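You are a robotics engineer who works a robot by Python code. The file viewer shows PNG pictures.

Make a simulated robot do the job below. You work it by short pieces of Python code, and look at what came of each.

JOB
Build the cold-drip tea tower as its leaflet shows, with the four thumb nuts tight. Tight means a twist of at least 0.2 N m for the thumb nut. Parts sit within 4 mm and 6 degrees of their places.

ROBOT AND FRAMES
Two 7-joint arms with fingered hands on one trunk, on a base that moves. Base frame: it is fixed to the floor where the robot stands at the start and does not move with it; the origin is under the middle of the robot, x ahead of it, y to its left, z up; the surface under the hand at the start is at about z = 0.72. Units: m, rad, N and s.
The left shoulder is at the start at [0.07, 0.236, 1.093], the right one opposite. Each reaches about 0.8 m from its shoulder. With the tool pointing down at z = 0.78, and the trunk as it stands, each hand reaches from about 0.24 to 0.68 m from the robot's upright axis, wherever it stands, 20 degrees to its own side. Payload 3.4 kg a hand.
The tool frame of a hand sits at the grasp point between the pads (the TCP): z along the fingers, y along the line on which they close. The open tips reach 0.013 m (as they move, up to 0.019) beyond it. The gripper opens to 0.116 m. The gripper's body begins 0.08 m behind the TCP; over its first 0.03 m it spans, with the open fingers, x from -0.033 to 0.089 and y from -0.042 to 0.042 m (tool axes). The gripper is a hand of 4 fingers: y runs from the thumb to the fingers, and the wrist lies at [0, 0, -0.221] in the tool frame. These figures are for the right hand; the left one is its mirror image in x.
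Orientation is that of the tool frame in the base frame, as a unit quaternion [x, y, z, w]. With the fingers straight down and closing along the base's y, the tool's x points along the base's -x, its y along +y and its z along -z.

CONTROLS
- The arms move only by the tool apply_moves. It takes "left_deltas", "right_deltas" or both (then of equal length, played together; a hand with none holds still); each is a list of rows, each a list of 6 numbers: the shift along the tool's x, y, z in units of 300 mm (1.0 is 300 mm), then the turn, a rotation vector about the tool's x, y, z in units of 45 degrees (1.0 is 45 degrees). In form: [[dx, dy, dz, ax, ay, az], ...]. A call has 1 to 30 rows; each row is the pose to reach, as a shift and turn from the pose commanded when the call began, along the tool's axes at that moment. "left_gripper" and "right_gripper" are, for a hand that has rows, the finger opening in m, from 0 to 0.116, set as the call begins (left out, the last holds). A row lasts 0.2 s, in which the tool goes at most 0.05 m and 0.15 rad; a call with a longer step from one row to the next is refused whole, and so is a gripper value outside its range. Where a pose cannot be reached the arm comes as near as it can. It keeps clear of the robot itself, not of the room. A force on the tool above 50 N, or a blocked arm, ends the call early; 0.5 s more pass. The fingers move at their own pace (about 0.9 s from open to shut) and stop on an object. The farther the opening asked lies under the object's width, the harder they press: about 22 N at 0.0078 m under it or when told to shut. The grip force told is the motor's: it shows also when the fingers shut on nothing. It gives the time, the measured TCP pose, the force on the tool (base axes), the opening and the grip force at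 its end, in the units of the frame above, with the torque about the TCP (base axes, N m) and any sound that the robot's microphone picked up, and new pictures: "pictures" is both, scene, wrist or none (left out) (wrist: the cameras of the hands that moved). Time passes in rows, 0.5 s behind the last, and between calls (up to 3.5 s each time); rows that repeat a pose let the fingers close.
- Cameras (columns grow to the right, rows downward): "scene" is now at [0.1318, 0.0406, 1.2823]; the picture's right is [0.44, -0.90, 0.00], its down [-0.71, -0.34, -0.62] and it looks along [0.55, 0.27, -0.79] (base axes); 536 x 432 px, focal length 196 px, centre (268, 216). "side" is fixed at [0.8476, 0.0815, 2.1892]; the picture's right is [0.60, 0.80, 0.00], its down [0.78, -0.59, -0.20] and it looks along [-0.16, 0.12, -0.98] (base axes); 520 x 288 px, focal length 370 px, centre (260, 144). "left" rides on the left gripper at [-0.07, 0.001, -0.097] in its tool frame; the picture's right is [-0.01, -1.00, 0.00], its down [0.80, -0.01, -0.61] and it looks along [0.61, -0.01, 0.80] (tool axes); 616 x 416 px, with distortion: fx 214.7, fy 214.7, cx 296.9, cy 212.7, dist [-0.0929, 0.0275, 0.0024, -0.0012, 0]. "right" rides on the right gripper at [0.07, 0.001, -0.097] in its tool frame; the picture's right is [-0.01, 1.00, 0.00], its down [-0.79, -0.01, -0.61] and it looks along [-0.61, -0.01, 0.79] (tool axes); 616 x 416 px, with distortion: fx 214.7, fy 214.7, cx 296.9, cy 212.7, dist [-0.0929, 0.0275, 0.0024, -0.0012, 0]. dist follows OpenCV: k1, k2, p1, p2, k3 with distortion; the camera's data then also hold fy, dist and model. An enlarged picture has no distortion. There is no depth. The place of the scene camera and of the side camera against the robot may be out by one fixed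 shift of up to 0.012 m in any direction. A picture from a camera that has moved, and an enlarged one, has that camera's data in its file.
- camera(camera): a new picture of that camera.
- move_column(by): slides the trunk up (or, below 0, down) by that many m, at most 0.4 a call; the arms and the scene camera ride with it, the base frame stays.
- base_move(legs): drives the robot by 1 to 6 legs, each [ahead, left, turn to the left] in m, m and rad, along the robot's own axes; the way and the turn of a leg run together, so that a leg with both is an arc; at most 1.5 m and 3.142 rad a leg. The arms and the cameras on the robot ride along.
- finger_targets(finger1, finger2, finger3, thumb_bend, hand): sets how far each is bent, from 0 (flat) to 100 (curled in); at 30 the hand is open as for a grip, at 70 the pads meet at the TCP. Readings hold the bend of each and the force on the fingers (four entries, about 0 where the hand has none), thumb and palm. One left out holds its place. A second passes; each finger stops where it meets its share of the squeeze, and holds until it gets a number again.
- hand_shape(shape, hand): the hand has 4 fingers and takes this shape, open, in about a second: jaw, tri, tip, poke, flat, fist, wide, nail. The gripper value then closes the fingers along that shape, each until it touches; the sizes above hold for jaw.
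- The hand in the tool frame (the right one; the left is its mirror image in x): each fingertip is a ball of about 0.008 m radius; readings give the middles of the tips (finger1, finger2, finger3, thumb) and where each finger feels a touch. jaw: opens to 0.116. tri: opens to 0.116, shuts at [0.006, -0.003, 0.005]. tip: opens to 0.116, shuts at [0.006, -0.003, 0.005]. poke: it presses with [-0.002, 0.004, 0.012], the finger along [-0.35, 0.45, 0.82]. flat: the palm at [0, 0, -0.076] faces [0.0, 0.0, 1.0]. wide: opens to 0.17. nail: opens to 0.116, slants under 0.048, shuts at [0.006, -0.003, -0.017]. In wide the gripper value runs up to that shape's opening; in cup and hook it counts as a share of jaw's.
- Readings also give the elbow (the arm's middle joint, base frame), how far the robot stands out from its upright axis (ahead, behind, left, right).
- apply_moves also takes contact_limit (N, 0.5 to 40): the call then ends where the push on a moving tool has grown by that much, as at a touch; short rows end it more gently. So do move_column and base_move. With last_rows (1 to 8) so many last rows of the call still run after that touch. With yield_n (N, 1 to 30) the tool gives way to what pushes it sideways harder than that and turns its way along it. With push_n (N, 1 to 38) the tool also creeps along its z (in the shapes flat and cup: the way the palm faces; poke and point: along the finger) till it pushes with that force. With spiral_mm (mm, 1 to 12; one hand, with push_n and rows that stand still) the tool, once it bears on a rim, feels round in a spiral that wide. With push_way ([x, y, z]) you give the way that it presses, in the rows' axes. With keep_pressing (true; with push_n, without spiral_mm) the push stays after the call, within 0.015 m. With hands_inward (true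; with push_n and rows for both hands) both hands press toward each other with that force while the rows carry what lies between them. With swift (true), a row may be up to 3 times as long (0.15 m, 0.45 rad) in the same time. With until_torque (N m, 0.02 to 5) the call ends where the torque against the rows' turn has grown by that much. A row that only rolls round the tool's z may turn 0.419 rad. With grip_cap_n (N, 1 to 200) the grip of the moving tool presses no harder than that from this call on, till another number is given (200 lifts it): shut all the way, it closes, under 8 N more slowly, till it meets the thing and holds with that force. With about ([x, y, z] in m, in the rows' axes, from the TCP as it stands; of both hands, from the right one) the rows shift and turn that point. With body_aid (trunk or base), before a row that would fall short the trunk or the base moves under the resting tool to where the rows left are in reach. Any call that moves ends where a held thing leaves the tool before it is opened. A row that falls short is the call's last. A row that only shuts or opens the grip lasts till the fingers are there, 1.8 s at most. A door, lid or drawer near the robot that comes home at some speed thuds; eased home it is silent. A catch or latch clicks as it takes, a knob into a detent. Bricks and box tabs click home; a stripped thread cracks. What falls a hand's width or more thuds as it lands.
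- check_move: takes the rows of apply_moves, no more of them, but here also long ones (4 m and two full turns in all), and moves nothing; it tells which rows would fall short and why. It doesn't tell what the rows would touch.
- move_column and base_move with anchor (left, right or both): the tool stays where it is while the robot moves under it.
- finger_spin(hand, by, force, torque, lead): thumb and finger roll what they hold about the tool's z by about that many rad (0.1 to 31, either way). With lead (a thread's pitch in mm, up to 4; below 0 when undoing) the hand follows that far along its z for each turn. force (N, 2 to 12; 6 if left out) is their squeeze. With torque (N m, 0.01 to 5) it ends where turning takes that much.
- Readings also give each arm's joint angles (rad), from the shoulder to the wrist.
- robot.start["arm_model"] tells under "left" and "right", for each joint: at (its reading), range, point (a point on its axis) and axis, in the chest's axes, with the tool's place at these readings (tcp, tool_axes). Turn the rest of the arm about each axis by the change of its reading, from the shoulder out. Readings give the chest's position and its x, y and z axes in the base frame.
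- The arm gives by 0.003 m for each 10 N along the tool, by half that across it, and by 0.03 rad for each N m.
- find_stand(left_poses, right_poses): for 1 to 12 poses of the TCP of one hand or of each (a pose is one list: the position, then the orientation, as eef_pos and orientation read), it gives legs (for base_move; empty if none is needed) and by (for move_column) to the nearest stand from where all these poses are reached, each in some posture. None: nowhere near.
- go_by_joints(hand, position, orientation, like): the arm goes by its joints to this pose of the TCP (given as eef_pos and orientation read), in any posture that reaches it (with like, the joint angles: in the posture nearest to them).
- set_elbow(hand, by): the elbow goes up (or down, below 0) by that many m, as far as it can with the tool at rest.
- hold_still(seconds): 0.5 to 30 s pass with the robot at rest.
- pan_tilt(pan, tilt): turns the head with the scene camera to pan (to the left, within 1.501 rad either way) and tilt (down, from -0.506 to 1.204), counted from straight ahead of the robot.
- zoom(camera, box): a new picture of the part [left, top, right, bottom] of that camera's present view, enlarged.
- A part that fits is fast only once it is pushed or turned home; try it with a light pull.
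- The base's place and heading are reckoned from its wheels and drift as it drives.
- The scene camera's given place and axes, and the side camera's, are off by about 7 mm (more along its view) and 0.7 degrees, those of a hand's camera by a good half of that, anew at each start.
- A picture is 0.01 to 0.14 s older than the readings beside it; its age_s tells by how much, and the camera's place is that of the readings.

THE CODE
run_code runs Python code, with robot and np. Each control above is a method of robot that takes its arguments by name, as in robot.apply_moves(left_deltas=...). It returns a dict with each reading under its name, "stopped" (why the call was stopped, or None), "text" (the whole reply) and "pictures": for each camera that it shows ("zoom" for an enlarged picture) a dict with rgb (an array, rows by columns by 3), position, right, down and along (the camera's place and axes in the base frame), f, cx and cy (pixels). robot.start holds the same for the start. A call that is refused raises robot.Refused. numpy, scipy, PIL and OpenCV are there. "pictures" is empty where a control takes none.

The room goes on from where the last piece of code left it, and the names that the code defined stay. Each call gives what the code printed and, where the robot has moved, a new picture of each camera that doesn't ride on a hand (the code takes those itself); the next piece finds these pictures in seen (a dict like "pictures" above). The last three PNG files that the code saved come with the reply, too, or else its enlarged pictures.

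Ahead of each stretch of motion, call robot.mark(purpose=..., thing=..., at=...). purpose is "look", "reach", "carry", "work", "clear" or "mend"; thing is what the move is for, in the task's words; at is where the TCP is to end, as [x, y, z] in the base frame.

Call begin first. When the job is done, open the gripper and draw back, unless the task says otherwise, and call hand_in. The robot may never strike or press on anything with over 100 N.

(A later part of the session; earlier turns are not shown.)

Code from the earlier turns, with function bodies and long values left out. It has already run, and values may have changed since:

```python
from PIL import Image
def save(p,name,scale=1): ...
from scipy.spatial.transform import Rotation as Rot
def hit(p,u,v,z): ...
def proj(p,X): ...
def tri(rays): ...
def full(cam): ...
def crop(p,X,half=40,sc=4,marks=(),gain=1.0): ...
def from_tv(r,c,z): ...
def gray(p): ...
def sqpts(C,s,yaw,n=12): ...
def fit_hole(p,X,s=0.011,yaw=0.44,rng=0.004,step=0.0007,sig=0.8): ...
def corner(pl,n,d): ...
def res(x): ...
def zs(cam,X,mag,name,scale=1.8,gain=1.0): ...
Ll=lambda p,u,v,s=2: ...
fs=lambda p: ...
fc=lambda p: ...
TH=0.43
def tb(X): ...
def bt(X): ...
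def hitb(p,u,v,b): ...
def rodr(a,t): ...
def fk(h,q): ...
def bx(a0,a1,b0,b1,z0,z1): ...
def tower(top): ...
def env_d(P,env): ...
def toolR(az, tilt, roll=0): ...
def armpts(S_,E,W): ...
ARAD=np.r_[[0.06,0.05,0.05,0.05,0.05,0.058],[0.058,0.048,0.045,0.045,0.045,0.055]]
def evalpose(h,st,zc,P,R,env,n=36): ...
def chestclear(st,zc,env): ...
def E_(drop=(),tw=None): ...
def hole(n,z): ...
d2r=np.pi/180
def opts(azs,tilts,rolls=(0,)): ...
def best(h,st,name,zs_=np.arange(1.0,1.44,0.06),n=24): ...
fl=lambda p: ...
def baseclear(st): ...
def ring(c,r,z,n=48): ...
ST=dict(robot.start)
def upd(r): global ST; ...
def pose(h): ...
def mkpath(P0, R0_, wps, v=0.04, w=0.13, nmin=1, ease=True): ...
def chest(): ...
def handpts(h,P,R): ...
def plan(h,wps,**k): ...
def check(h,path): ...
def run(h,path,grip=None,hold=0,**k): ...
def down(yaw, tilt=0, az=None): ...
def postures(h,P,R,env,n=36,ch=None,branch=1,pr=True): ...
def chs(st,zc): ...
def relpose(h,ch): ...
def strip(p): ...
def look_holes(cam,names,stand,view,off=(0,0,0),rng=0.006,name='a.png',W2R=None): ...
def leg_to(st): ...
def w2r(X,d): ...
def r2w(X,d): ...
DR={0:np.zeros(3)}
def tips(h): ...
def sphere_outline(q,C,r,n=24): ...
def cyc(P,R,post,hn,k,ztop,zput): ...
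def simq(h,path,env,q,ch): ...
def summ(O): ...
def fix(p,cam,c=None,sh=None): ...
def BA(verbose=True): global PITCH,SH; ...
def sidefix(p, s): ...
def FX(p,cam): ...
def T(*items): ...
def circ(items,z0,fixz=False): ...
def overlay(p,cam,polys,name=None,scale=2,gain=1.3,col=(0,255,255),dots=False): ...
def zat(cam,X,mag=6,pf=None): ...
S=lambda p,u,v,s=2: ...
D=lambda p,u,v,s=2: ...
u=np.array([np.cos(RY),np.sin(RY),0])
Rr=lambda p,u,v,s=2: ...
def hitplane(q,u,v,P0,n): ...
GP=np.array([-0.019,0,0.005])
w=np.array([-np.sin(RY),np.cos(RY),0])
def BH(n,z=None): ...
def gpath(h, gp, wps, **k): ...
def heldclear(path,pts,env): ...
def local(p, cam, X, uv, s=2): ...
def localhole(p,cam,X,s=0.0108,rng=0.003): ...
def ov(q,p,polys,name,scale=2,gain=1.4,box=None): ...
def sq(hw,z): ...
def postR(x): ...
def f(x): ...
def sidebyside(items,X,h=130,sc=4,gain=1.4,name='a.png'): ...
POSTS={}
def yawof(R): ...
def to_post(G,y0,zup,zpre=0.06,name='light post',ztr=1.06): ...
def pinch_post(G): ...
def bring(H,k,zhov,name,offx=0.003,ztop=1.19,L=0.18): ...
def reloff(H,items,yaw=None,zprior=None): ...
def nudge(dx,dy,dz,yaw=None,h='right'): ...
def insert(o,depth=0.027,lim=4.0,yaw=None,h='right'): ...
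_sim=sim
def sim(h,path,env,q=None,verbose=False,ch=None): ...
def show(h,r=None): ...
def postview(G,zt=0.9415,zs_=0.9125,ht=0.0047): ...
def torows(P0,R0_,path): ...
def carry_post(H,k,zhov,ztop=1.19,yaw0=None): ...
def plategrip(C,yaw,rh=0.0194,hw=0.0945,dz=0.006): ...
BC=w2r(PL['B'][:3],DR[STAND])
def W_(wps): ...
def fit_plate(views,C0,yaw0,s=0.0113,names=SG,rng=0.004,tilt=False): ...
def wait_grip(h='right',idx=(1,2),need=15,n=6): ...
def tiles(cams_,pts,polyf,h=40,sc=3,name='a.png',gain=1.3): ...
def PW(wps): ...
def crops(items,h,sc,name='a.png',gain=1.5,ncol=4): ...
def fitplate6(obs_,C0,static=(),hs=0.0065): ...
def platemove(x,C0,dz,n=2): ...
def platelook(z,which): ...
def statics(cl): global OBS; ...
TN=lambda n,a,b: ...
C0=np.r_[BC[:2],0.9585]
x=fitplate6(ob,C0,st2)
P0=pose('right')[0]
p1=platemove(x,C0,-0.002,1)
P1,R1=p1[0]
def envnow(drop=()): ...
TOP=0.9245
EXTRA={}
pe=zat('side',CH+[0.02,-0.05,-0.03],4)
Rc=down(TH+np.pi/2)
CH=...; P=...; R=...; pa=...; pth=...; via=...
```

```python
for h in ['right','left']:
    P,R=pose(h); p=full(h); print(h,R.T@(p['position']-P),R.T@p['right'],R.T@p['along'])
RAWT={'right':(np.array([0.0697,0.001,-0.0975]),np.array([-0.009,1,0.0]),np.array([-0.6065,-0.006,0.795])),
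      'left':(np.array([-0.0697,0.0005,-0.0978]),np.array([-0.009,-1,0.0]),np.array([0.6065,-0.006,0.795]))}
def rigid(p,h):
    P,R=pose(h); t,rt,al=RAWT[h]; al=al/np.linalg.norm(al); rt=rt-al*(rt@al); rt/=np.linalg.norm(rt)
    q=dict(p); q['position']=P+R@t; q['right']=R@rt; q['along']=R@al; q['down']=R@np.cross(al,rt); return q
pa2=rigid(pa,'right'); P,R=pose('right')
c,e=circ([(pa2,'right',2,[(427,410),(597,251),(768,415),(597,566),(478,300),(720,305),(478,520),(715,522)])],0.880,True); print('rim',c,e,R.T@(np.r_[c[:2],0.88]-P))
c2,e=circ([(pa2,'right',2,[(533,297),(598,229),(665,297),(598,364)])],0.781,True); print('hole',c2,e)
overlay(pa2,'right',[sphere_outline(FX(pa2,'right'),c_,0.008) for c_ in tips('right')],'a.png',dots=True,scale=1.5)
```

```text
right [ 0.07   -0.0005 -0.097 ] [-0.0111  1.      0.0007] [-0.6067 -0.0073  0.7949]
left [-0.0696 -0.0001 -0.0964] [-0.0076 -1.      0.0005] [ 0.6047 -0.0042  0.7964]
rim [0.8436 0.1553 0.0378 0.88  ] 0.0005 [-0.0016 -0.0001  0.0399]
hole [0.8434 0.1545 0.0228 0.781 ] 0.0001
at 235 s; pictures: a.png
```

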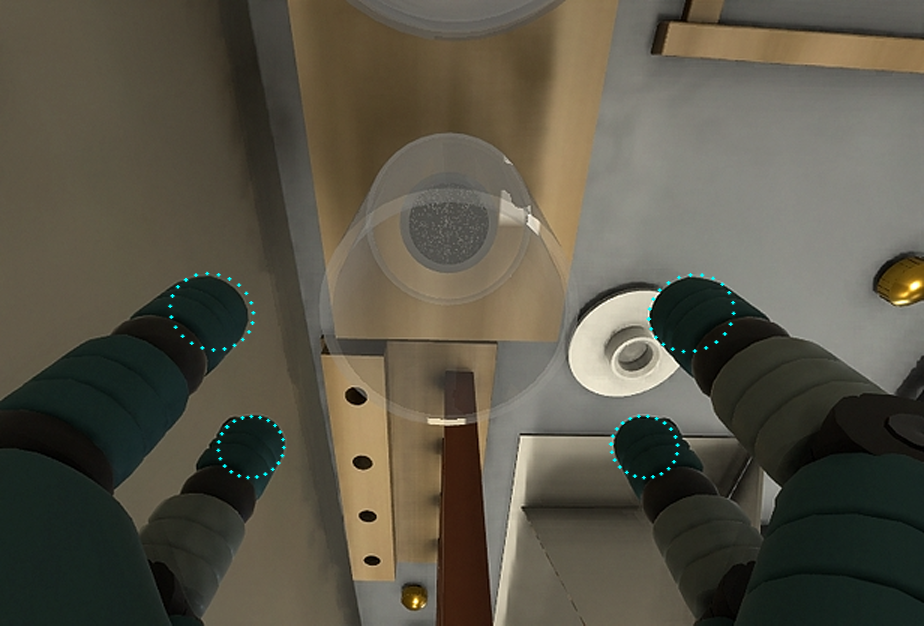

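```python
_zat=zat
def zat(cam,X,mag=6,pf=None):
    p=_zat(cam,X,mag,pf); return rigid(p,cam) if cam in('left','right') else p
Tg=np.array([0.8436,0.1550,0.866])
r=run('right',plan('right',[(Tg,Rc)],v=0.02)); print(pose('right')[0]-Tg,ST['right_wrist_force'],ST['right_finger forces'])
P,R=pose('right'); r=run('right',[(P,R)]*3,grip=0.0,grip_cap_n=14); print(wait_grip(idx=(0,1,2,4),need=5)); show('right'); print(ST['right_fingertips'],ST.get('right_touch'))
```

```text
[ 0.0006  0.0012 -0.0018] [0.1, 0.6, 0.2] [0.0, 0.0, 0.1, 0.0, 0.0, 0.1]
True
right t=237.7 stop: None | P [0.8444 0.156  0.8639] tb [ 0.8326 -0.2102  0.8639] z [ 0. -0. -1.] yaw 1.998 F [-0.6, -0.3, -0.3] T [-0.02, 0.01, -0.01] gap 0.059 ff [12.2, 12.0, 11.8, 0.0, 11.9, 0.0] q [ 1.31  1.22 -1.76  0.9  -1.36  1.17  0.26] elbow [ 0.55 -0.25  1.2 ] chestz 1.2366 []
[[0.0193, 0.0386, 0.0039], [-0.0194, 0.0376, 0.0038], [-0.0193, -0.0382, 0.0041], [0.0183, -0.0379, 0.0038]] [[0.0153, 0.0334, 0.004], [-0.0163, 0.0332, 0.004], [-0.0161, -0.034, 0.0044], [0.0169, -0.0324, 0.0042]]
at 238 s; pictures: scene, side
```

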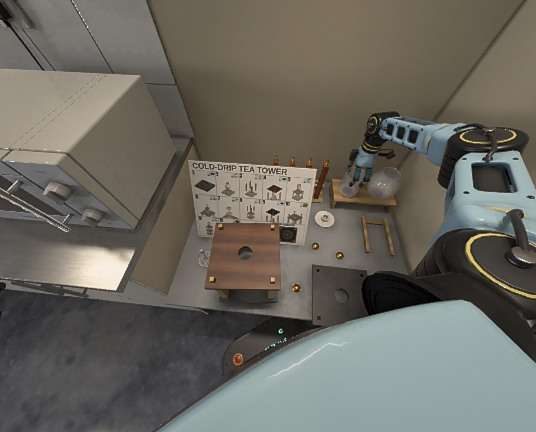

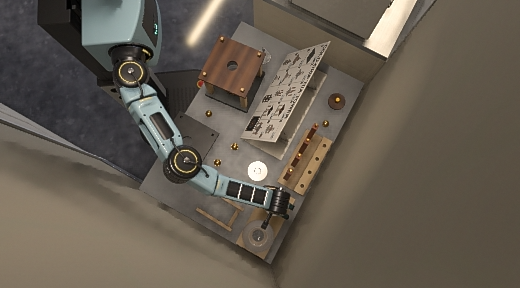

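```python
P,R=pose('right'); ZC=0.8655-0.781
Rp=down(TH+np.pi/2+0.3); Tg=np.r_[BC[:2],0.9245+0.048+ZC]
pth=[(P+[0,0,z],R) for z in (0.005,0.015,0.03)]+mkpath(P+[0,0,0.03],R,[(P+[0,0,0.075],R),(bt([0.70,-0.17,1.03]),down(TH+np.pi/2+0.1)),(bt([0.56,-0.02,1.095]),Rp),(Tg+[0,0,0.025]-w*0.02,Rp),(Tg,Rp)])
cp=np.vstack([ring([0,0],0.0375,z,8) for z in(0,0.04,ZC)]+[[[0,0,ZC+0.045]]])
sim('right',pth,envnow(['chamber'])); hc=heldclear(pth[5:],cp,envnow(['chamber'])); print(hc); c=check('right',pth); print(len(pth),c)
if 'every row' in c and min(hc.values())>0.002:
    robot.mark(purpose='carry',thing='tea chamber',at=[float(x) for x in Tg-[0,0,0.048]])
    r=run('right',pth); show('right'); print(pose('right')[0]-Tg)
    HC=np.r_[BC[:2],0.9245]
    pa=zs('right',HC+[0,0,0.02],3,'a.png',1.6,1.3); pc=zs('left',HC+[0,0,0.04],3.5,'b.png',1.6,1.3)
```

```text
MIN arm 0.011 hand 0.047 jointmargin 0.10 | end 21 [ 1.72  0.69 -1.56  2.21 -1.42  1.58  1.82] E [ 0.59 -0.11  1.27] arm 0.250 rightwall0 hand 0.195 post_fr3 err 0.000 self 0.126
{'stand': 0.066, 'globe': 0.033, 'dark': 0.074, 'tower': 0.003, 'post_fl': 0.064, 'post_bl': 0.064, 'post_fr': 0.064, 'post_br': 0.042}
22 every row is in reach
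right t=243.4 stop: None | P [0.3477 0.3359 1.0587] tb [0.4561 0.1604 1.0587] z [-0.004 -0.    -1.   ] yaw 2.297 F [-0.3, 0.7, -2.0] T [-0.02, -0.01, -0.02] gap 0.0586 ff [12.7, 12.8, 13.0, 0.0, 12.6, 0.1] q [ 1.72  0.69 -1.56  2.21 -1.41  1.58  1.82] elbow [ 0.59 -0.12  1.27] chestz 1.2349 []
[0.0015 0.0009 0.0017]
at 243 s; pictures: scene, side, a.png, b.png
```

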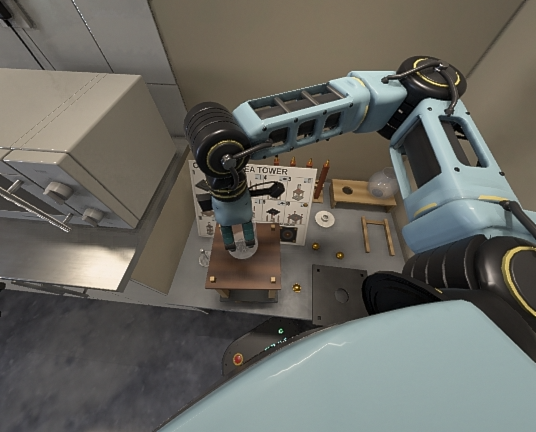

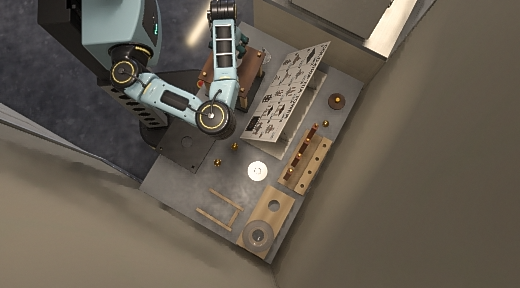

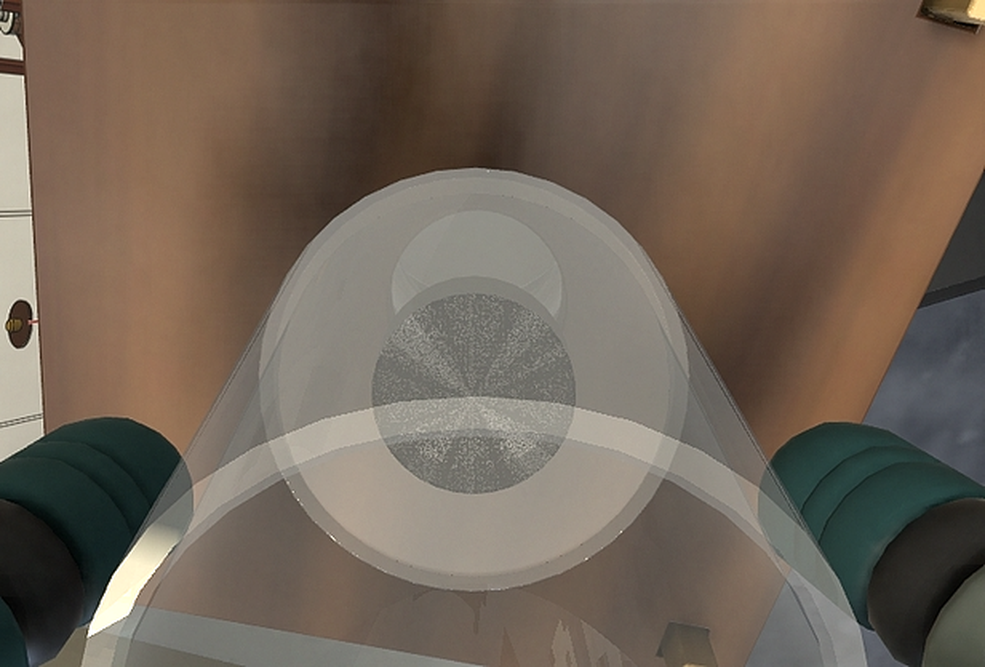

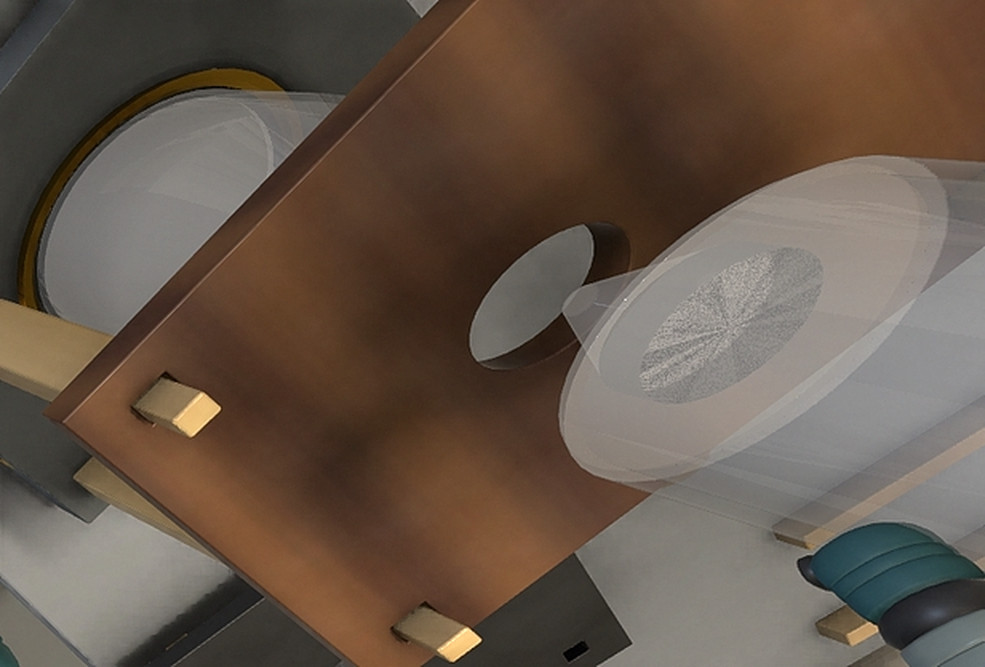

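```python
zb=pose('right')[0][2]-ZC
a1,_=circ([(pa,'right',1.6,[(391,292),(477,210),(562,295),(415,233),(540,236)])],0.9245,True)
a2,_=circ([(pa,'right',1.6,[(372,395),(474,293),(576,395),(474,493)])],zb+0.001,True)
b1,_=circ([(pc,'left',1.6,[(469,345),(492,370),(600,222),(630,248),(520,260),(550,355)])],0.9245,True)
b2,_=circ([(pc,'left',1.6,[(639,375),(672,403),(792,247),(824,275),(700,283),(770,365)])],zb+0.001,True)
print(a1,a2,b1,b2,a2[:2]-a1[:2],b2[:2]-b1[:2])
```

```text
[0.3496 0.3334 0.019  0.9245] [0.3481 0.3359 0.0185 0.9752] [0.3482 0.336  0.0194 0.9245] [0.3466 0.3389 0.0188 0.9752] [-0.0014  0.0025] [-0.0016  0.0028]
at 243 s; pictures: none, as the robot has not moved
```

```python
P,R=pose('right'); d=np.array([0.0015,-0.0026,0])
r=run('right',[(P+d*0.7-[0,0,0.012],R),(P+d-[0,0,0.026],R)])
P1,R=pose('right')
r=run('right',[(P1-[0,0,z],R) for z in np.arange(0.004,0.0301,0.004)],contact_limit=3.5); show('right'); print(pose('right')[0]-P)
pa=zs('right',HC,3,'a.png',1.2,1.3); pc=zs('left',HC+[0,0,0.03],3.5,'b.png',1.4,1.3)
```

```text
right t=246.6 stop: stopped in row 7 (right hand): the force on the tool changed by as much as was asked; the commanded pose now lies on the row's line, as far along as the tool got | P [0.3491 0.3336 1.0092] tb [0.4564 0.1577 1.0092] z [-0.004 -0.    -1.   ] yaw 2.297 F [0.3, 0.8, -0.9] T [-0.01, 0.01, -0.02] gap 0.0592 ff [13.4, 12.8, 13.6, 0.0, 13.2, 0.1] q [ 1.63  0.7  -1.64  2.23 -1.56  1.51  1.83] elbow [ 0.59 -0.12  1.25] chestz 1.2348 []
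[ 0.0014 -0.0023 -0.0495]
at 247 s; pictures: scene, side, a.png, b.png
```

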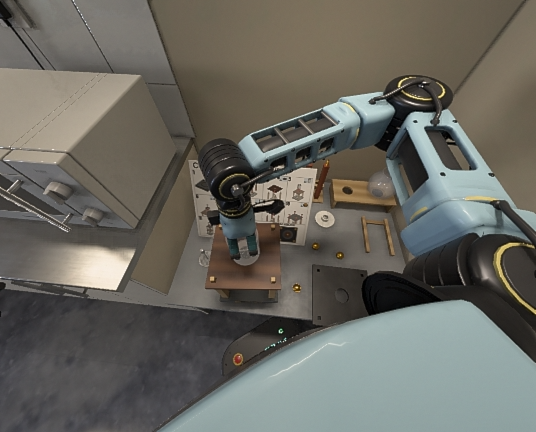

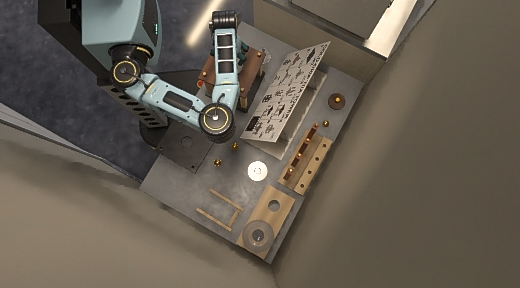

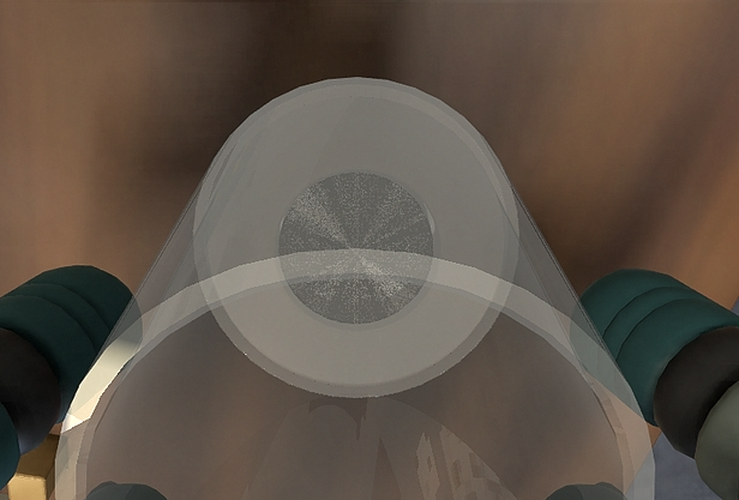

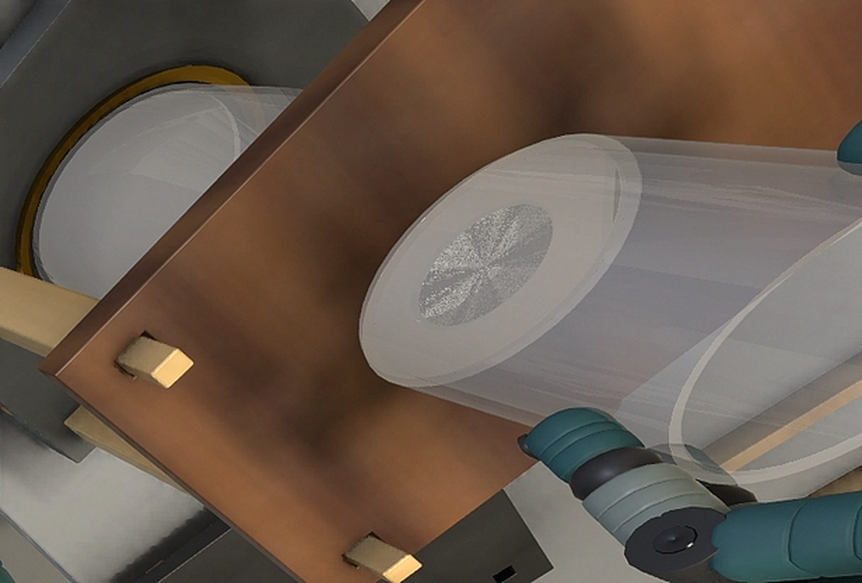

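```python
EXTRA['chamberT']=bx(0.418,0.494,0.122,0.198,0.92,1.024)
def envnow(drop=()):
    e=E_(['carafe','light','chamber']+list(drop)); e['tower']=tower(TOP)
    for n,zt in POSTS.items():
        c=tb(BH(n)); e['post_'+n]=bx(c[0]-.01,c[0]+.01,c[1]-.01,c[1]+.01,0.72,zt)
    e.update({k:v for k,v in EXTRA.items() if k not in drop}); return e
def handpts(h,P,R):
    m=1 if h=='right' else -1
    L=[([0,0,-0.221],0.05),([0,0,-0.17],0.043),([0,0,-0.125],0.04),([0,0.012,-0.1],0.035),([0,-0.012,-0.1],0.035),([0.072*m,0,-0.1],0.022),([-0.042*m,0,-0.135],0.025)]
    L+=[([sx*0.019,sy*0.047,-0.037],0.012) for sx in(-1,1) for sy in(-1,1)]
    return np.array([P+R@np.array(a) for a,_ in L]),np.array([b for _,b in L])
def simv(h,path,env,q=None,ch=None):
    import io,contextlib,re
    b=io.StringIO()
    with contextlib.redirect_stdout(b): qq=_sim(h,path,env,q,True,ch)
    L=b.getvalue().strip().split('\n'); print(h,L[-1],'| end',L[-2]); v=[float(x) for x in re.findall(r'-?\d+\.\d+',L[-1])]; return v,qq
def run2(pl,pr,gl=None,gr=None,**k):
    n=max(len(pl),len(pr)); pl=pl+[pl[-1]]*(n-len(pl)); pr=pr+[pr[-1]]*(n-len(pr))
    while pl:
        n=len(pl); m=n if n<=30 else int(np.ceil(n/np.ceil(n/30)))
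        a={'left_deltas':torows(*pose('left'),pl[:m]),'right_deltas':torows(*pose('right'),pr[:m])}
        if gl is not None: a['left_gripper']=float(gl); gl=None
        if gr is not None: a['right_gripper']=float(gr); gr=None
        r=upd(robot.apply_moves(**a,**k)); pl=pl[m:]; pr=pr[m:]
        if r['stopped']: break
    return r
pk=zat('left',[0.316,0.505,0.77],4); pk2=zat('side',[0.316,0.505,0.77],6)
SK=w2r([0.3162-0.0006,0.5052+0.004,0.8055],DR[2])
im1=ov(FX(pk,'left'),pk,[ring(SK,0.006,SK[2]),ring(SK,0.0327,0.725)],None,1.5,1.2,box=(SK-[0,0,0.04],250)); im2=ov(FX(pk2,'side'),pk2,[ring(SK,0.006,SK[2]),ring(SK,0.0327,0.725)],None,3,1.2,box=(SK-[0,0,0.04],250))
Image.fromarray(np.hstack([im1,im2])).save('a.png')
GL=np.array([0.019,0,0.005]); Rs_=down(TH+0.05,30*d2r)
WL=w2r([0.693+0.003,0.1917+0.001,0.745],DR[2]); Rl=down(TH+1.1)
P,R=pose('right')
pr=[(P,R)]*3+mkpath(P,R,[(P+[0,0,0.05],R),(bt([0.60,0.12,1.09]),down(TH+1.5)),(bt([0.71,-0.08,1.03]),Rl),(WL+[0,0,0.17]-w*0.01,Rl),(WL+[0,0,0.04],Rl)])
Pl,Rl0=pose('left'); Gs=SK-[0,0,0.0045]
pl=mkpath(Pl,Rl0,[(bt([0.36,0.39,1.03]),down(TH+0.3,0.3)),(bt([0.46,0.34,0.91]),Rs_),(Gs+[0,0,0.035]-Rs_@GL,Rs_)])
pl=[(Pl,Rl0)]*4+pl
sim('right',pr,envnow(),verbose=True); sim('left',pl,envnow(),verbose=True); print(len(pr),check('right',pr),len(pl),check('left',pl))
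```

```text
0 [ 1.63  0.71 -1.64  2.23 -1.55  1.51  1.82] E [ 0.59 -0.12  1.25] arm 0.152 chamberT11 hand 0.010 chamberT7 err 0.000 self 0.128
4 [ 1.73  0.71 -1.54  2.21 -1.39  1.6   1.84] E [ 0.59 -0.12  1.27] arm 0.207 chamberT11 hand 0.066 chamberT10 err 0.000 self 0.128
8 [ 1.76  0.95 -1.55  1.93 -1.41  1.7   1.67] E [ 0.58 -0.18  1.27] arm 0.186 rightwall5 hand 0.108 chamberT10 err 0.000 self 0.148
12 [ 1.72  1.29 -1.59  1.86 -1.49  1.69  1.48] E [ 0.54 -0.27  1.25] arm 0.101 rightwall5 hand 0.105 leaflet9 err 0.000 self 0.173
16 [ 1.59  1.58 -1.7   1.84 -1.6   1.46  1.34] E [ 0.49 -0.32  1.23] arm 0.043 rightwall5 hand 0.062 leaflet8 err 0.000 self 0.184
20 [ 1.36  1.42 -1.92  1.65 -1.66  1.01  1.32] E [ 0.52 -0.3   1.21] arm 0.059 leaflet11 hand 0.031 leaflet6 err 0.000 self 0.180
22 [ 1.28  1.32 -1.96  1.54 -1.64  0.9   1.33] E [ 0.53 -0.28  1.2 ] arm 0.036 leaflet11 hand 0.030 leaflet6 err 0.000 self 0.175
MIN arm 0.036 hand 0.010 jointmargin 0.28
0 [ 0.2   2.22  0.18  2.2  -0.82  1.49 -0.97] E [-0.07  0.45  1.41] arm 0.274 microwave11 hand 0.194 microwave5 err 0.000 self 0.152
3 [ 0.2   2.22  0.18  2.2  -0.82  1.49 -0.97] E [-0.07  0.45  1.41] arm 0.274 microwave11 hand 0.194 microwave5 err 0.000 self 0.152
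6 [-0.08  2.31  0.33  2.37 -0.98  1.08 -0.85] E [-0.02  0.46  1.42] arm 0.214 microwave11 hand 0.129 microwave5 err 0.000 self 0.141
9 [-0.44  2.65  0.44  2.4  -1.37  0.56 -0.5 ] E [0.09 0.45 1.45] arm 0.169 microwave11 hand 0.099 microwave5 err 0.000 self 0.101
12 [-0.9   2.81  0.55  2.23 -2.22  0.51  0.13] E [0.19 0.46 1.38] arm 0.146 chamberT11 hand 0.054 tower9 err 0.000 self 0.085
15 [-1.28  2.96  0.63  1.87 -2.42  0.52  0.18] E [0.25 0.45 1.29] arm 0.078 chamberT11 hand 0.015 tower7 err 0.000 self 0.081
16 [-1.31  2.99  0.63  1.81 -2.42  0.51  0.18] E [0.26 0.45 1.28] arm 0.074 chamberT11 hand 0.013 tower7 err 0.000 self 0.079
MIN arm 0.074 hand 0.013 jointmargin -0.43
23 every row is in reach 17 left hand would fall short: row 14, 15, 16, 17 (row 14: joint 1, 2 at its end (1 is at the shoulder); short by 0.03 m and 0.052 rad; another posture of the arm reaches the last pose; with body_aid the robot looks for a place from which the rows are in reach)
at 247 s; pictures: scene, side, a.png
```

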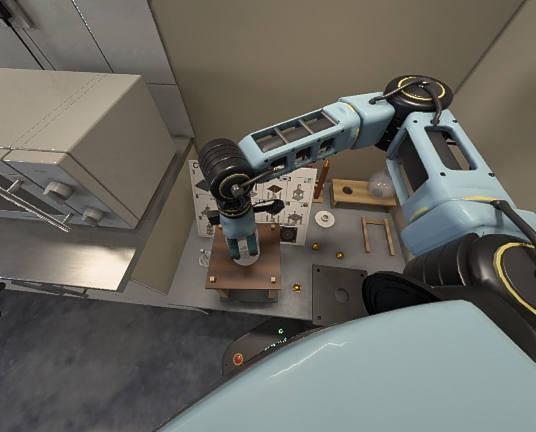

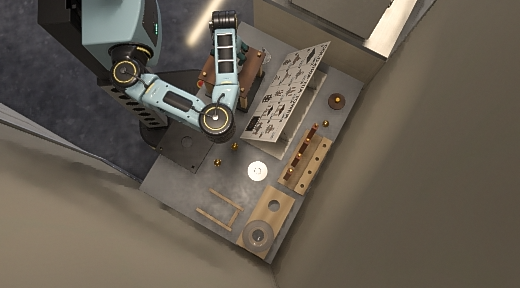

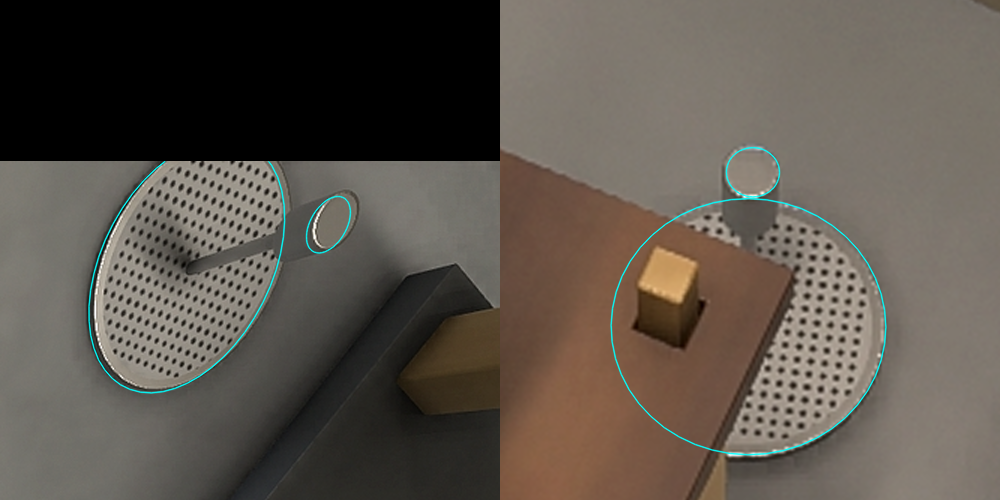

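```python
pre=Gs+[0,0,0.05]+w*0.008-Rs_@GL
o=postures('left',pre,Rs_,envnow(),24,branch=0)
def simj(h,q0,q1,env,n=20):
    o_,Rb=chest(); out=[]
    for t in np.linspace(0,1,n):
        q=q0+(q1-q0)*t; P,R,S_,E,W,J=fkc(h,q); A=armpts(S_,E,W)[0]
        d=(env_d(tb(A@Rb.T+o_),env)-ARAD[:,None]).min(); H,hr=handpts(h,Rb@P+o_,Rb@R); dh=(env_d(tb(H),env)-hr[:,None]).min()
        dt=env_d(tb(Rb@P+o_)[None],env).min()-0.03
        Hc=(H-o_)@Rb; ds=min((sdbox(A[3:],[0.005,0,-0.045],[0.13,0.165,0.125])-ARAD[3:]).min(),(sdbox(Hc,[0.005,0,-0.045],[0.13,0.165,0.125])-hr).min())
        out.append(np.r_[tb(Rb@P+o_),d,min(dh,dt),ds])
    return np.array(out)
q0=np.array(ST['left_joint angles'])
for q,d,ds,E in o:
    if q[5]>0 and margin(q)>0.2: O=simj('left',q0,q,envnow()); print(q.round(2),O[:,3:].min(0),O[[5,10,15],:3].round(2).tolist())
```

```text
[ 0.05 -0.23 -0.32  1.83 -0.07 -1.44  1.3 ] E [0.12 0.24 0.97] clr 0.078 post_fl self -0.020 mar 0.17
[ 0.13 -0.03 -0.46  1.83  0.08 -1.44  1.5 ] E [0.11 0.29 0.97] clr 0.084 chamberT self 0.010 mar 0.37
[ 0.24  0.16 -0.61  1.83  0.22 -1.41  1.7 ] E [0.11 0.35 0.98] clr 0.084 chamberT self 0.038 mar 0.56
[ 0.38  0.33 -0.79  1.83  0.35 -1.35  1.89] E [0.11 0.4  1.  ] clr 0.084 chamberT self 0.063 mar 0.65
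[ 0.57  0.46 -1.01  1.83  0.48 -1.27  2.08] E [0.12 0.44 1.03] clr 0.084 chamberT self 0.084 mar 0.68
[ 0.79  0.55 -1.27  1.83  0.59 -1.17  2.26] E [0.13 0.48 1.07] clr 0.084 chamberT self 0.101 mar 0.68
[ 1.05  0.59 -1.55  1.83  0.68 -1.06  2.43] E [0.15 0.5  1.11] clr 0.084 chamberT self 0.111 mar 0.57
[ 1.3   0.56 -1.84  1.83  0.76 -0.93  2.61] E [0.18 0.51 1.16] clr 0.084 chamberT self 0.114 mar 0.39
[ 1.53  0.48 -2.1   1.83  0.81 -0.79  2.8 ] E [0.2  0.5  1.21] clr 0.084 chamberT self 0.109 mar 0.21
[ 0.38  0.33 -0.79  1.83 -2.79  1.35 -1.25] E [0.11 0.4  1.  ] clr 0.084 chamberT self 0.063 mar 0.08
[ 0.57  0.46 -1.01  1.83 -2.66  1.27 -1.07] E [0.12 0.44 1.03] clr 0.084 chamberT self 0.084 mar 0.20
[ 0.79  0.55 -1.27  1.83 -2.55  1.17 -0.89] E [0.13 0.48 1.07] clr 0.084 chamberT self 0.101 mar 0.31
[ 1.05  0.59 -1.55  1.83 -2.46  1.06 -0.71] E [0.15 0.5  1.11] clr 0.084 chamberT self 0.111 mar 0.40
[ 1.3   0.56 -1.84  1.83 -2.38  0.93 -0.53] E [0.18 0.51 1.16] clr 0.084 chamberT self 0.114 mar 0.48
[ 1.53  0.48 -2.1   1.83 -2.33  0.79 -0.35] E [0.2  0.5  1.21] clr 0.084 chamberT self 0.109 mar 0.47
[ 1.72  0.35 -2.32  1.83 -2.32  0.64 -0.14] E [0.23 0.49 1.26] clr 0.084 chamberT self 0.098 mar 0.24
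[ 1.87  0.18 -2.51  1.83 -2.36  0.5   0.12] E [0.25 0.45 1.29] clr 0.084 chamberT self 0.082 mar 0.06
[ 0.79  0.55 -1.27  1.83 -2.55  1.17 -0.89] [ 0.0785 -0.0564  0.1005] [[0.25, 0.56, 1.1], [0.32, 0.56, 0.97], [0.42, 0.47, 0.88]]
[ 1.05  0.59 -1.55  1.83 -2.46  1.06 -0.71] [ 0.0749 -0.0433  0.1106] [[0.25, 0.56, 1.1], [0.33, 0.55, 0.97], [0.44, 0.45, 0.89]]
[ 1.3   0.56 -1.84  1.83 -2.38  0.93 -0.53] [ 0.0738 -0.0308  0.1136] [[0.26, 0.56, 1.09], [0.35, 0.54, 0.98], [0.45, 0.43, 0.9]]
[ 1.53  0.48 -2.1   1.83 -2.33  0.79 -0.35] [ 0.0722 -0.0107  0.1094] [[0.27, 0.55, 1.09], [0.37, 0.51, 0.98], [0.47, 0.39, 0.9]]
[ 1.72  0.35 -2.32  1.83 -2.32  0.64 -0.14] [ 0.0729 -0.0002  0.0984] [[0.28, 0.55, 1.09], [0.4, 0.48, 0.98], [0.49, 0.35, 0.91]]
at 247 s; pictures: none, as the robot has not moved
```

```python
viaL=bt([0.43,0.36,1.0]); Rv=down(TH+0.1,0.42)
o=postures('left',viaL,Rv,envnow(),24,branch=1,pr=False)
for q,d,ds,E in o:
    if margin(q)>0.2:
        O=simj('left',q0,q,envnow()); print(q.round(2),O[:,3:].min(0),O[[5,10,15],:3].round(2).tolist())
        p2=mkpath(viaL,Rv,[(bt([0.48,0.345,0.90]),Rs_),(Gs+[0,0,0.035]-Rs_@GL,Rs_)]); v,q2=simv('left',p2,envnow(),q=q)
        Rs2=down(TH-0.3,30*d2r); Gp=np.r_[BC[:2],1.125]
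        p3=mkpath(Gs-Rs_@GL,Rs_,[(Gs+[0,0,0.1]+w*0.015-Rs_@GL,Rs_),(Gs+[0,0,0.25]+w*0.01-Rs_@GL,Rs_),(Gp+[0,0,0.01]+w*0.06-Rs2@GL,Rs2),(Gp-Rs2@GL,Rs2),(Gp-[0,0,0.1]-Rs2@GL,Rs2)]); simv('left',p3,envnow(['chamberT']),q=q2)
```

```text
[ 0.75  0.68 -0.86  2.26 -2.29  1.7  -0.9 ] [0.129  0.0531 0.1189] [[0.23, 0.52, 1.11], [0.27, 0.51, 1.04], [0.36, 0.45, 0.99]]
left MIN arm 0.074 hand 0.013 jointmargin 0.20 | end 5 [ 0.61  0.47 -1.1   1.81 -2.67  1.22 -1.  ] E [0.12 0.45 1.03] arm 0.074 chamberT11 hand 0.013 tower7 err 0.000 self 0.086
left MIN arm 0.072 hand 0.018 jointmargin 0.07 | end 15 [ 0.97  0.18 -1.18  2.16 -2.36  1.72 -0.84] E [0.23 0.43 1.09] arm 0.143 counter5 hand 0.114 post_fr9 err 0.000 self 0.063
[ 1.03  0.82 -1.15  2.26 -2.15  1.52 -0.76] [0.1285 0.0591 0.136 ] [[0.23, 0.52, 1.12], [0.28, 0.51, 1.05], [0.37, 0.44, 1.0]]
left MIN arm 0.074 hand 0.013 jointmargin 0.29 | end 5 [ 0.84  0.55 -1.37  1.81 -2.56  1.12 -0.82] E [0.14 0.48 1.07] arm 0.074 chamberT11 hand 0.013 tower7 err 0.000 self 0.100
left MIN arm 0.072 hand 0.018 jointmargin 0.29 | end 15 [ 1.22  0.25 -1.34  2.16 -2.2   1.54 -0.69] E [0.24 0.46 1.15] arm 0.190 microwave7 hand 0.114 post_fr9 err 0.000 self 0.081
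[ 1.39  0.87 -1.51  2.26 -2.04  1.32 -0.65] [0.1286 0.0567 0.1436] [[0.23, 0.52, 1.12], [0.3, 0.5, 1.05], [0.38, 0.43, 1.02]]
left MIN arm 0.074 hand 0.013 jointmargin 0.29 | end 5 [ 1.13  0.56 -1.69  1.81 -2.47  0.99 -0.61] E [0.17 0.5  1.13] arm 0.074 chamberT11 hand 0.013 tower7 err 0.000 self 0.109
left MIN arm 0.072 hand 0.018 jointmargin 0.35 | end 15 [ 1.52  0.29 -1.55  2.16 -2.05  1.31 -0.55] E [0.25 0.47 1.22] arm 0.184 microwave7 hand 0.114 post_fr9 err 0.000 self 0.087
[ 1.77  0.84 -1.89  2.26 -1.94  1.11 -0.55] [0.1282 0.0553 0.1414] [[0.24, 0.52, 1.12], [0.32, 0.48, 1.06], [0.4, 0.4, 1.03]]
left MIN arm 0.074 hand 0.013 jointmargin 0.29 | end 5 [ 1.4   0.49 -2.    1.81 -2.4   0.84 -0.4 ] E [0.2  0.5  1.18] arm 0.074 chamberT11 hand 0.013 tower7 err 0.000 self 0.109
left MIN arm 0.072 hand 0.018 jointmargin 0.35 | end 15 [ 1.85  0.26 -1.78  2.16 -1.91  1.04 -0.42] E [0.24 0.46 1.31] arm 0.204 microwave7 hand 0.114 post_fr9 err 0.000 self 0.084
[ 2.08  0.73 -2.2   2.26 -1.85  0.9  -0.47] [0.1288 0.0565 0.1293] [[0.26, 0.51, 1.12], [0.35, 0.45, 1.07], [0.42, 0.36, 1.04]]
left MIN arm 0.074 hand 0.013 jointmargin 0.29 | end 5 [ 1.59  0.38 -2.22  1.81 -2.37  0.71 -0.2 ] E [0.22 0.49 1.22] arm 0.074 chamberT11 hand 0.013 tower7 err 0.000 self 0.102
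left MIN arm 0.072 hand 0.018 jointmargin 0.33 | end 15 [ 2.15  0.17 -1.97  2.16 -1.79  0.78 -0.33] E [0.24 0.43 1.37] arm 0.233 microwave8 hand 0.114 post_fr9 err 0.000 self 0.063
at 247 s; pictures: none, as the robot has not moved
```

```python
robot.mark(purpose='clear',thing='tea chamber',at=[float(x) for x in WL+[0,0,0.04]])
r=run('right',pr,grip=0.088); show('right')
robot.mark(purpose='reach',thing='strainer',at=[float(x) for x in Gs-Rs_@GL])
r=upd(robot.go_by_joints(hand='left',position=[float(x) for x in viaL],orientation=[float(x) for x in Rot.from_matrix(Rv).as_quat()],like=[1.39,0.87,-1.51,2.26,-2.04,1.32,-0.65])); show('left')
p2=plan('left',[(bt([0.48,0.345,0.90]),Rs_),(Gs+[0,0,0.03]-Rs_@GL,Rs_)]); v,_=simv('left',p2,envnow()); c=check('left',p2); print(c)
if 'every row' in c and v[0]>0.03 and v[1]>0.008:
    r=run('left',p2,grip=0.03); show('left'); print(pose('left')[0]-p2[-1][0],ST['left_fingertips'])
    pa=zat('left',SK,2.0); overlay(pa,'left',[sphere_outline(FX(pa,'left'),c_,0.008) for c_ in tips('left')]+[ring(SK,0.006,SK[2],16),ring(SK,0.0327,0.725)],'a.png',dots=True,gain=1.1)
    pb=zs('left',BC+[0,0,0.2],1.0,'b.png',1.0)
```

```text
right t=253.2 stop: None | P [0.6948 0.1887 0.7862] tb [ 0.7102 -0.1181  0.7862] z [-0.001  0.001 -1.   ] yaw 1.534 F [-0.3, -0.7, -0.2] T [0.03, 0.05, -0.03] gap 0.0893 ff [0.0, 0.1, 0.1, 0.0, 0.0, 0.1] q [ 1.24  1.32 -1.92  1.54 -1.65  0.9   1.33] elbow [ 0.53 -0.28  1.2 ] chestz 1.2384 []
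left t=256.4 stop: None | P [0.2398 0.5065 0.9995] tb [0.4291 0.3604 0.9995] z [ 0.351  0.203 -0.914] yaw 0.530 F [0.8, 0.0, 0.2] T [-0.01, 0.0, -0.01] gap 0.1158 ff [0.0, 0.0, 0.0, 0.1, 0.0, 0.0] q [ 1.36  0.88 -1.48  2.26 -2.04  1.33 -0.67] elbow [0.1  0.54 1.2 ] chestz 1.2364 []
left MIN arm 0.073 hand 0.013 jointmargin 0.29 | end 5 [ 1.09  0.56 -1.66  1.79 -2.49  0.99 -0.63] E [0.16 0.5  1.12] arm 0.073 chamberT11 hand 0.013 tower7 err 0.000 self 0.108
every row is in reach
left t=258.2 stop: None | P [0.3291 0.5146 0.845 ] tb [0.5137 0.3306 0.845 ] z [ 0.445  0.232 -0.865] yaw 0.479 F [-0.5, 0.8, -0.6] T [0.0, -0.01, -0.02] gap 0.0315 ff [0.1, 0.1, 0.0, 0.0, 0.0, 0.0] q [ 1.1   0.56 -1.66  1.79 -2.48  0.99 -0.63] elbow [0.16 0.5  1.12] chestz 1.2353 []
[0.0014 0.0011 0.0002] [[-0.0193, 0.0243, 0.0039], [0.0189, 0.0242, 0.0042], [0.019, -0.0239, 0.0035], [-0.019, -0.0237, 0.0051]]
at 258 s; pictures: scene, side, a.png, b.png
```

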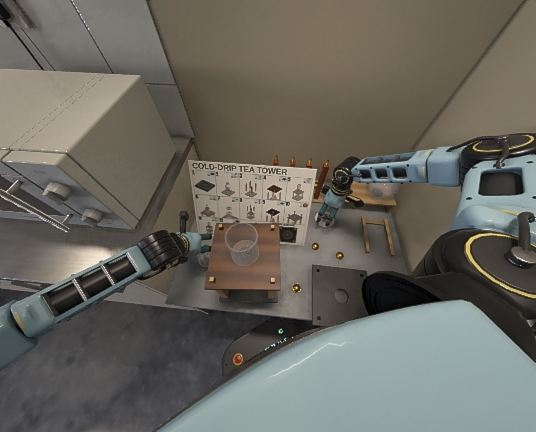

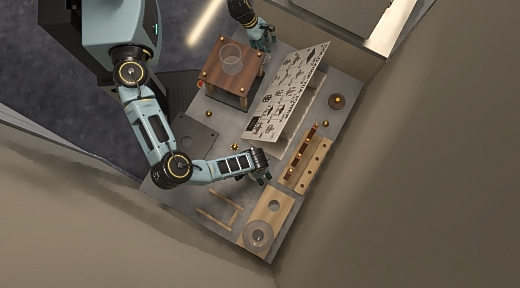

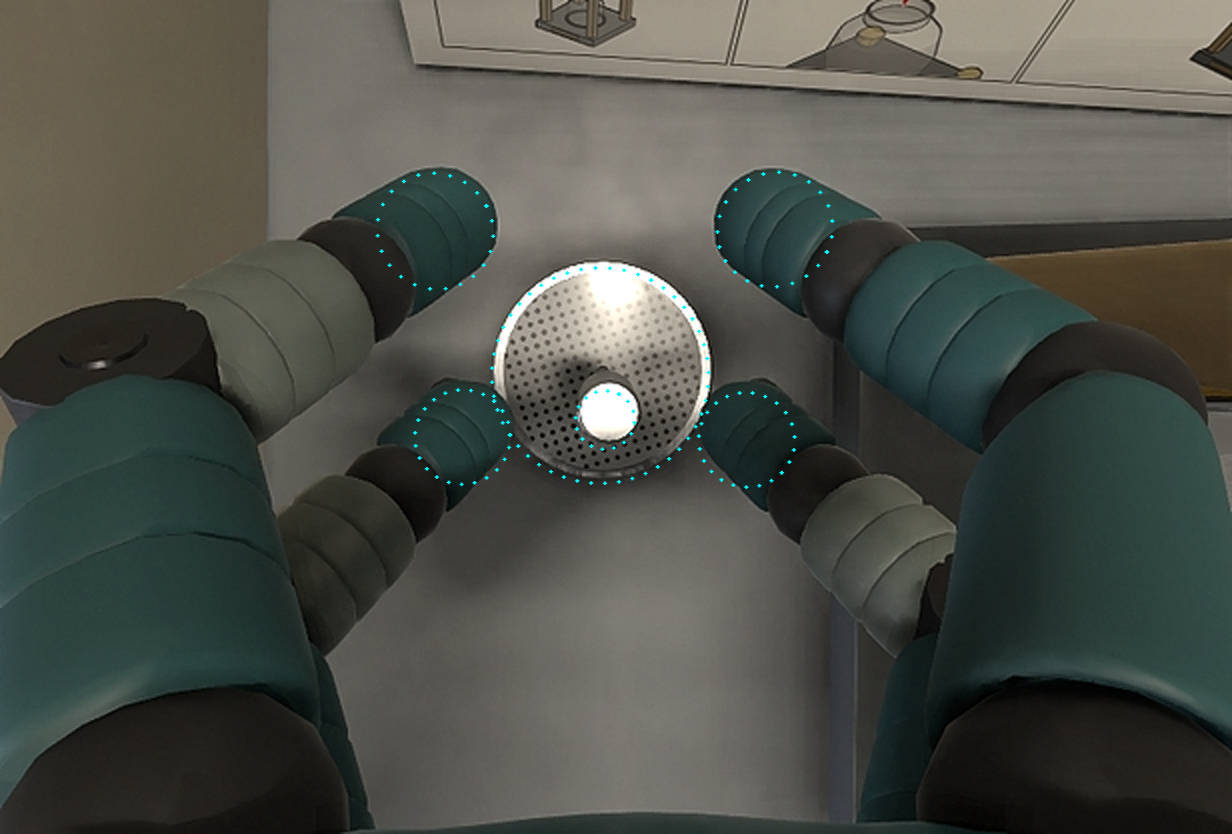

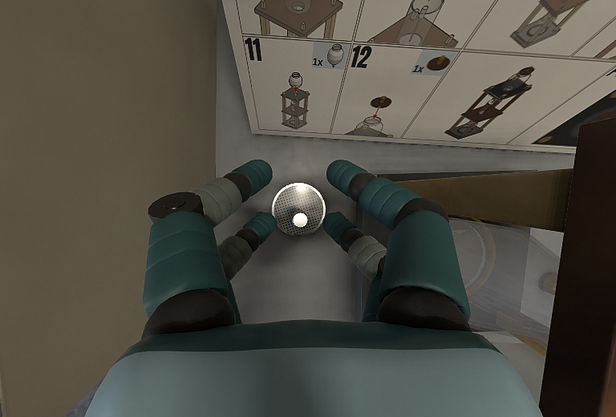

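```python
K=hit(FX(pa,'left'),609/2,(411+4)/2,0.806); print(K,SK)
Gs=np.r_[K[:2],0.8012]; Tg=Gs-Rs_@GL
r=run('left',plan('left',[(Tg,Rs_)],v=0.016)); print(pose('left')[0]-Tg,ST['left_wrist_force'],ST['left_finger forces'])
pa=zat('left',SK,3.0); save(pa,'a.png',1.3); pb=zs('scene',SK,6,'b.png',1.3,1.4)
```

```text
[0.3167 0.5069 0.806 ] [0.3154 0.507  0.8055]
[ 0.0008 -0.0004 -0.0015] [-0.3, 0.8, 0.0] [0.1, 0.0, 0.0, 0.0, 0.1, 0.0]
at 259 s; pictures: scene, side, a.png, b.png
```

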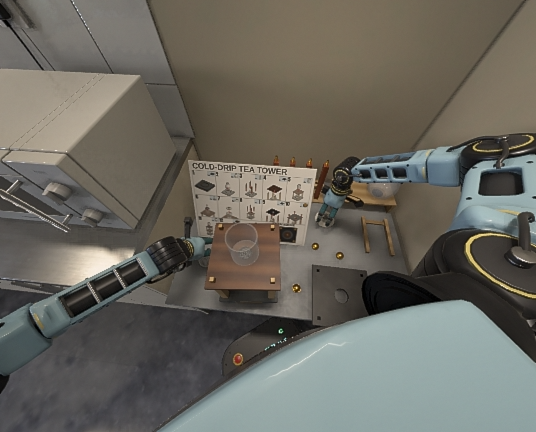

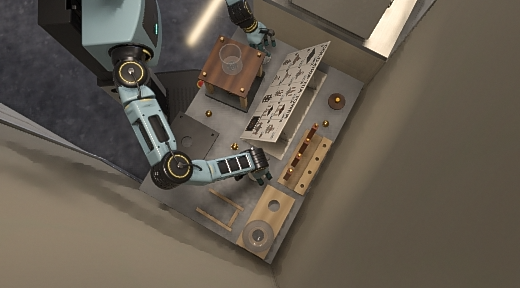

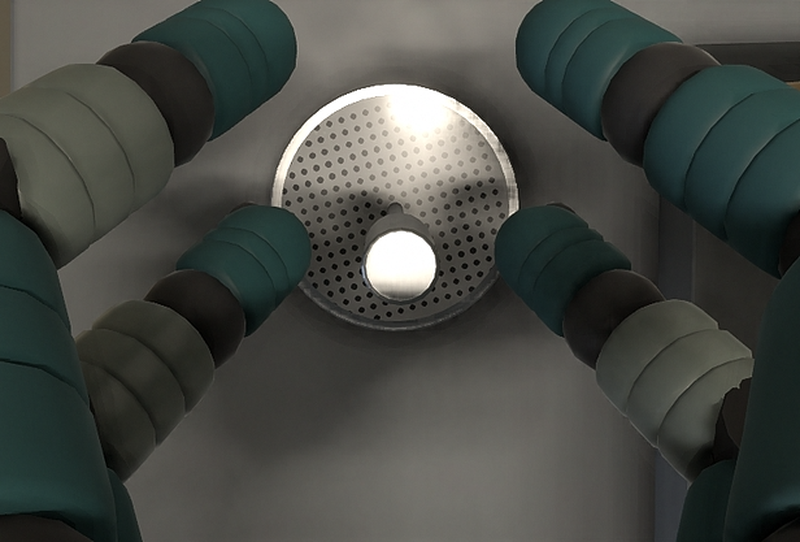

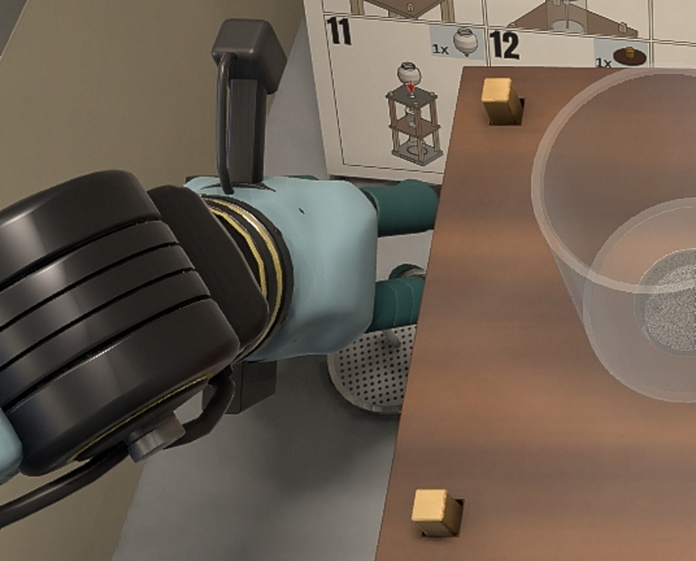

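```python
P,R=pose('left'); r=run('left',[(P,R)]*3,grip=0.0,grip_cap_n=14); ok=wait_grip('left',(1,2),8,4); show('left'); print(ok,ST['left_fingertips'],ST.get('left_touch'))
pa=zat('left',SK,3.0); save(pa,'a.png',1.0)
if ok:
    P,R=pose('left'); g0=P+R@GL
    Rs2=down(TH-0.15,30*d2r); Gp=np.r_[BC[:2],1.0235+0.079+0.012]
    WLf=lambda wps:[(np.asarray(g_)-R_@GL,R_) for g_,R_ in wps]
    pth=[(P+[0,0,0.008],R)]+mkpath(P+[0,0,0.008],R,WLf([(g0+[0,0,0.1]+w*0.012,R),(g0+[0,0,0.26]+w*0.005,R),(Gp+[0,0,0.018]+w*0.075,Rs2),(Gp,Rs2)]))
    sp=np.array([GL+R.T@x for x in ring([0,0],0.033,-0.079,12)])
    v,_=simv('left',pth,envnow()); hc=heldclear(pth[1:],sp,envnow()); print(hc); c=check('left',pth); print(len(pth),c)
    if 'every row' in c and v[0]>0.03 and v[1]>0.008 and min(hc.values())>0.005:
        robot.mark(purpose='carry',thing='strainer',at=[float(x) for x in pth[-1][0]-[0,0,0.097]])
        r=run('left',pth); show('left')
        RIM=np.r_[BC[:2],1.0235]
        pa=zs('left',RIM,2.5,'b.png',1.6,1.0); pb=zs('scene',RIM,4,'c.png',1.6,1.3)
```

```text
left t=261.0 stop: None | P [0.3304 0.5128 0.8133] tb [0.5141 0.3284 0.8133] z [ 0.446  0.232 -0.864] yaw 0.479 F [-1.3, -0.4, -0.4] T [-0.01, 0.01, 0.01] gap 0.0001 ff [0.1, 12.0, 12.0, 0.0, 0.1, 0.1] q [ 1.04  0.52 -1.68  1.72 -2.54  0.93 -0.62] elbow [0.16 0.49 1.11] chestz 1.2353 []
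True [[-0.0185, 0.008, 0.0029], [0.0195, 0.011, 0.0032], [0.0193, -0.0108, 0.0036], [-0.0191, -0.0026, 0.0036]] [None, [0.0199, 0.0063, 0.0026], [0.0202, -0.0056, 0.0033], None]
left MIN arm 0.056 hand 0.011 jointmargin 0.33 | end 14 [ 1.65  0.23 -1.34  2.12 -1.85  1.53 -0.43] E [0.26 0.46 1.26] arm 0.184 microwave5 hand 0.115 chamberT9 err 0.000 self 0.077
{'counter': 0.067, 'table': 0.025, 'leaflet': 0.051, 'tower': 0.042, 'post_bl': 0.049, 'chamberT': 0.011}
15 every row is in reach
left t=264.6 stop: None | P [0.3591 0.3394 1.1312] tb [0.4679 0.1588 1.1312] z [ 0.48   0.139 -0.866] yaw 0.283 F [0.1, -0.1, -0.7] T [-0.05, 0.0, 0.01] gap 0.0001 ff [0.0, 12.0, 11.8, 0.1, 0.1, 0.1] q [ 1.65  0.23 -1.33  2.12 -1.86  1.53 -0.43] elbow [0.25 0.46 1.26] chestz 1.2371 []
at 265 s; pictures: scene, side, a.png, b.png, c.png
```

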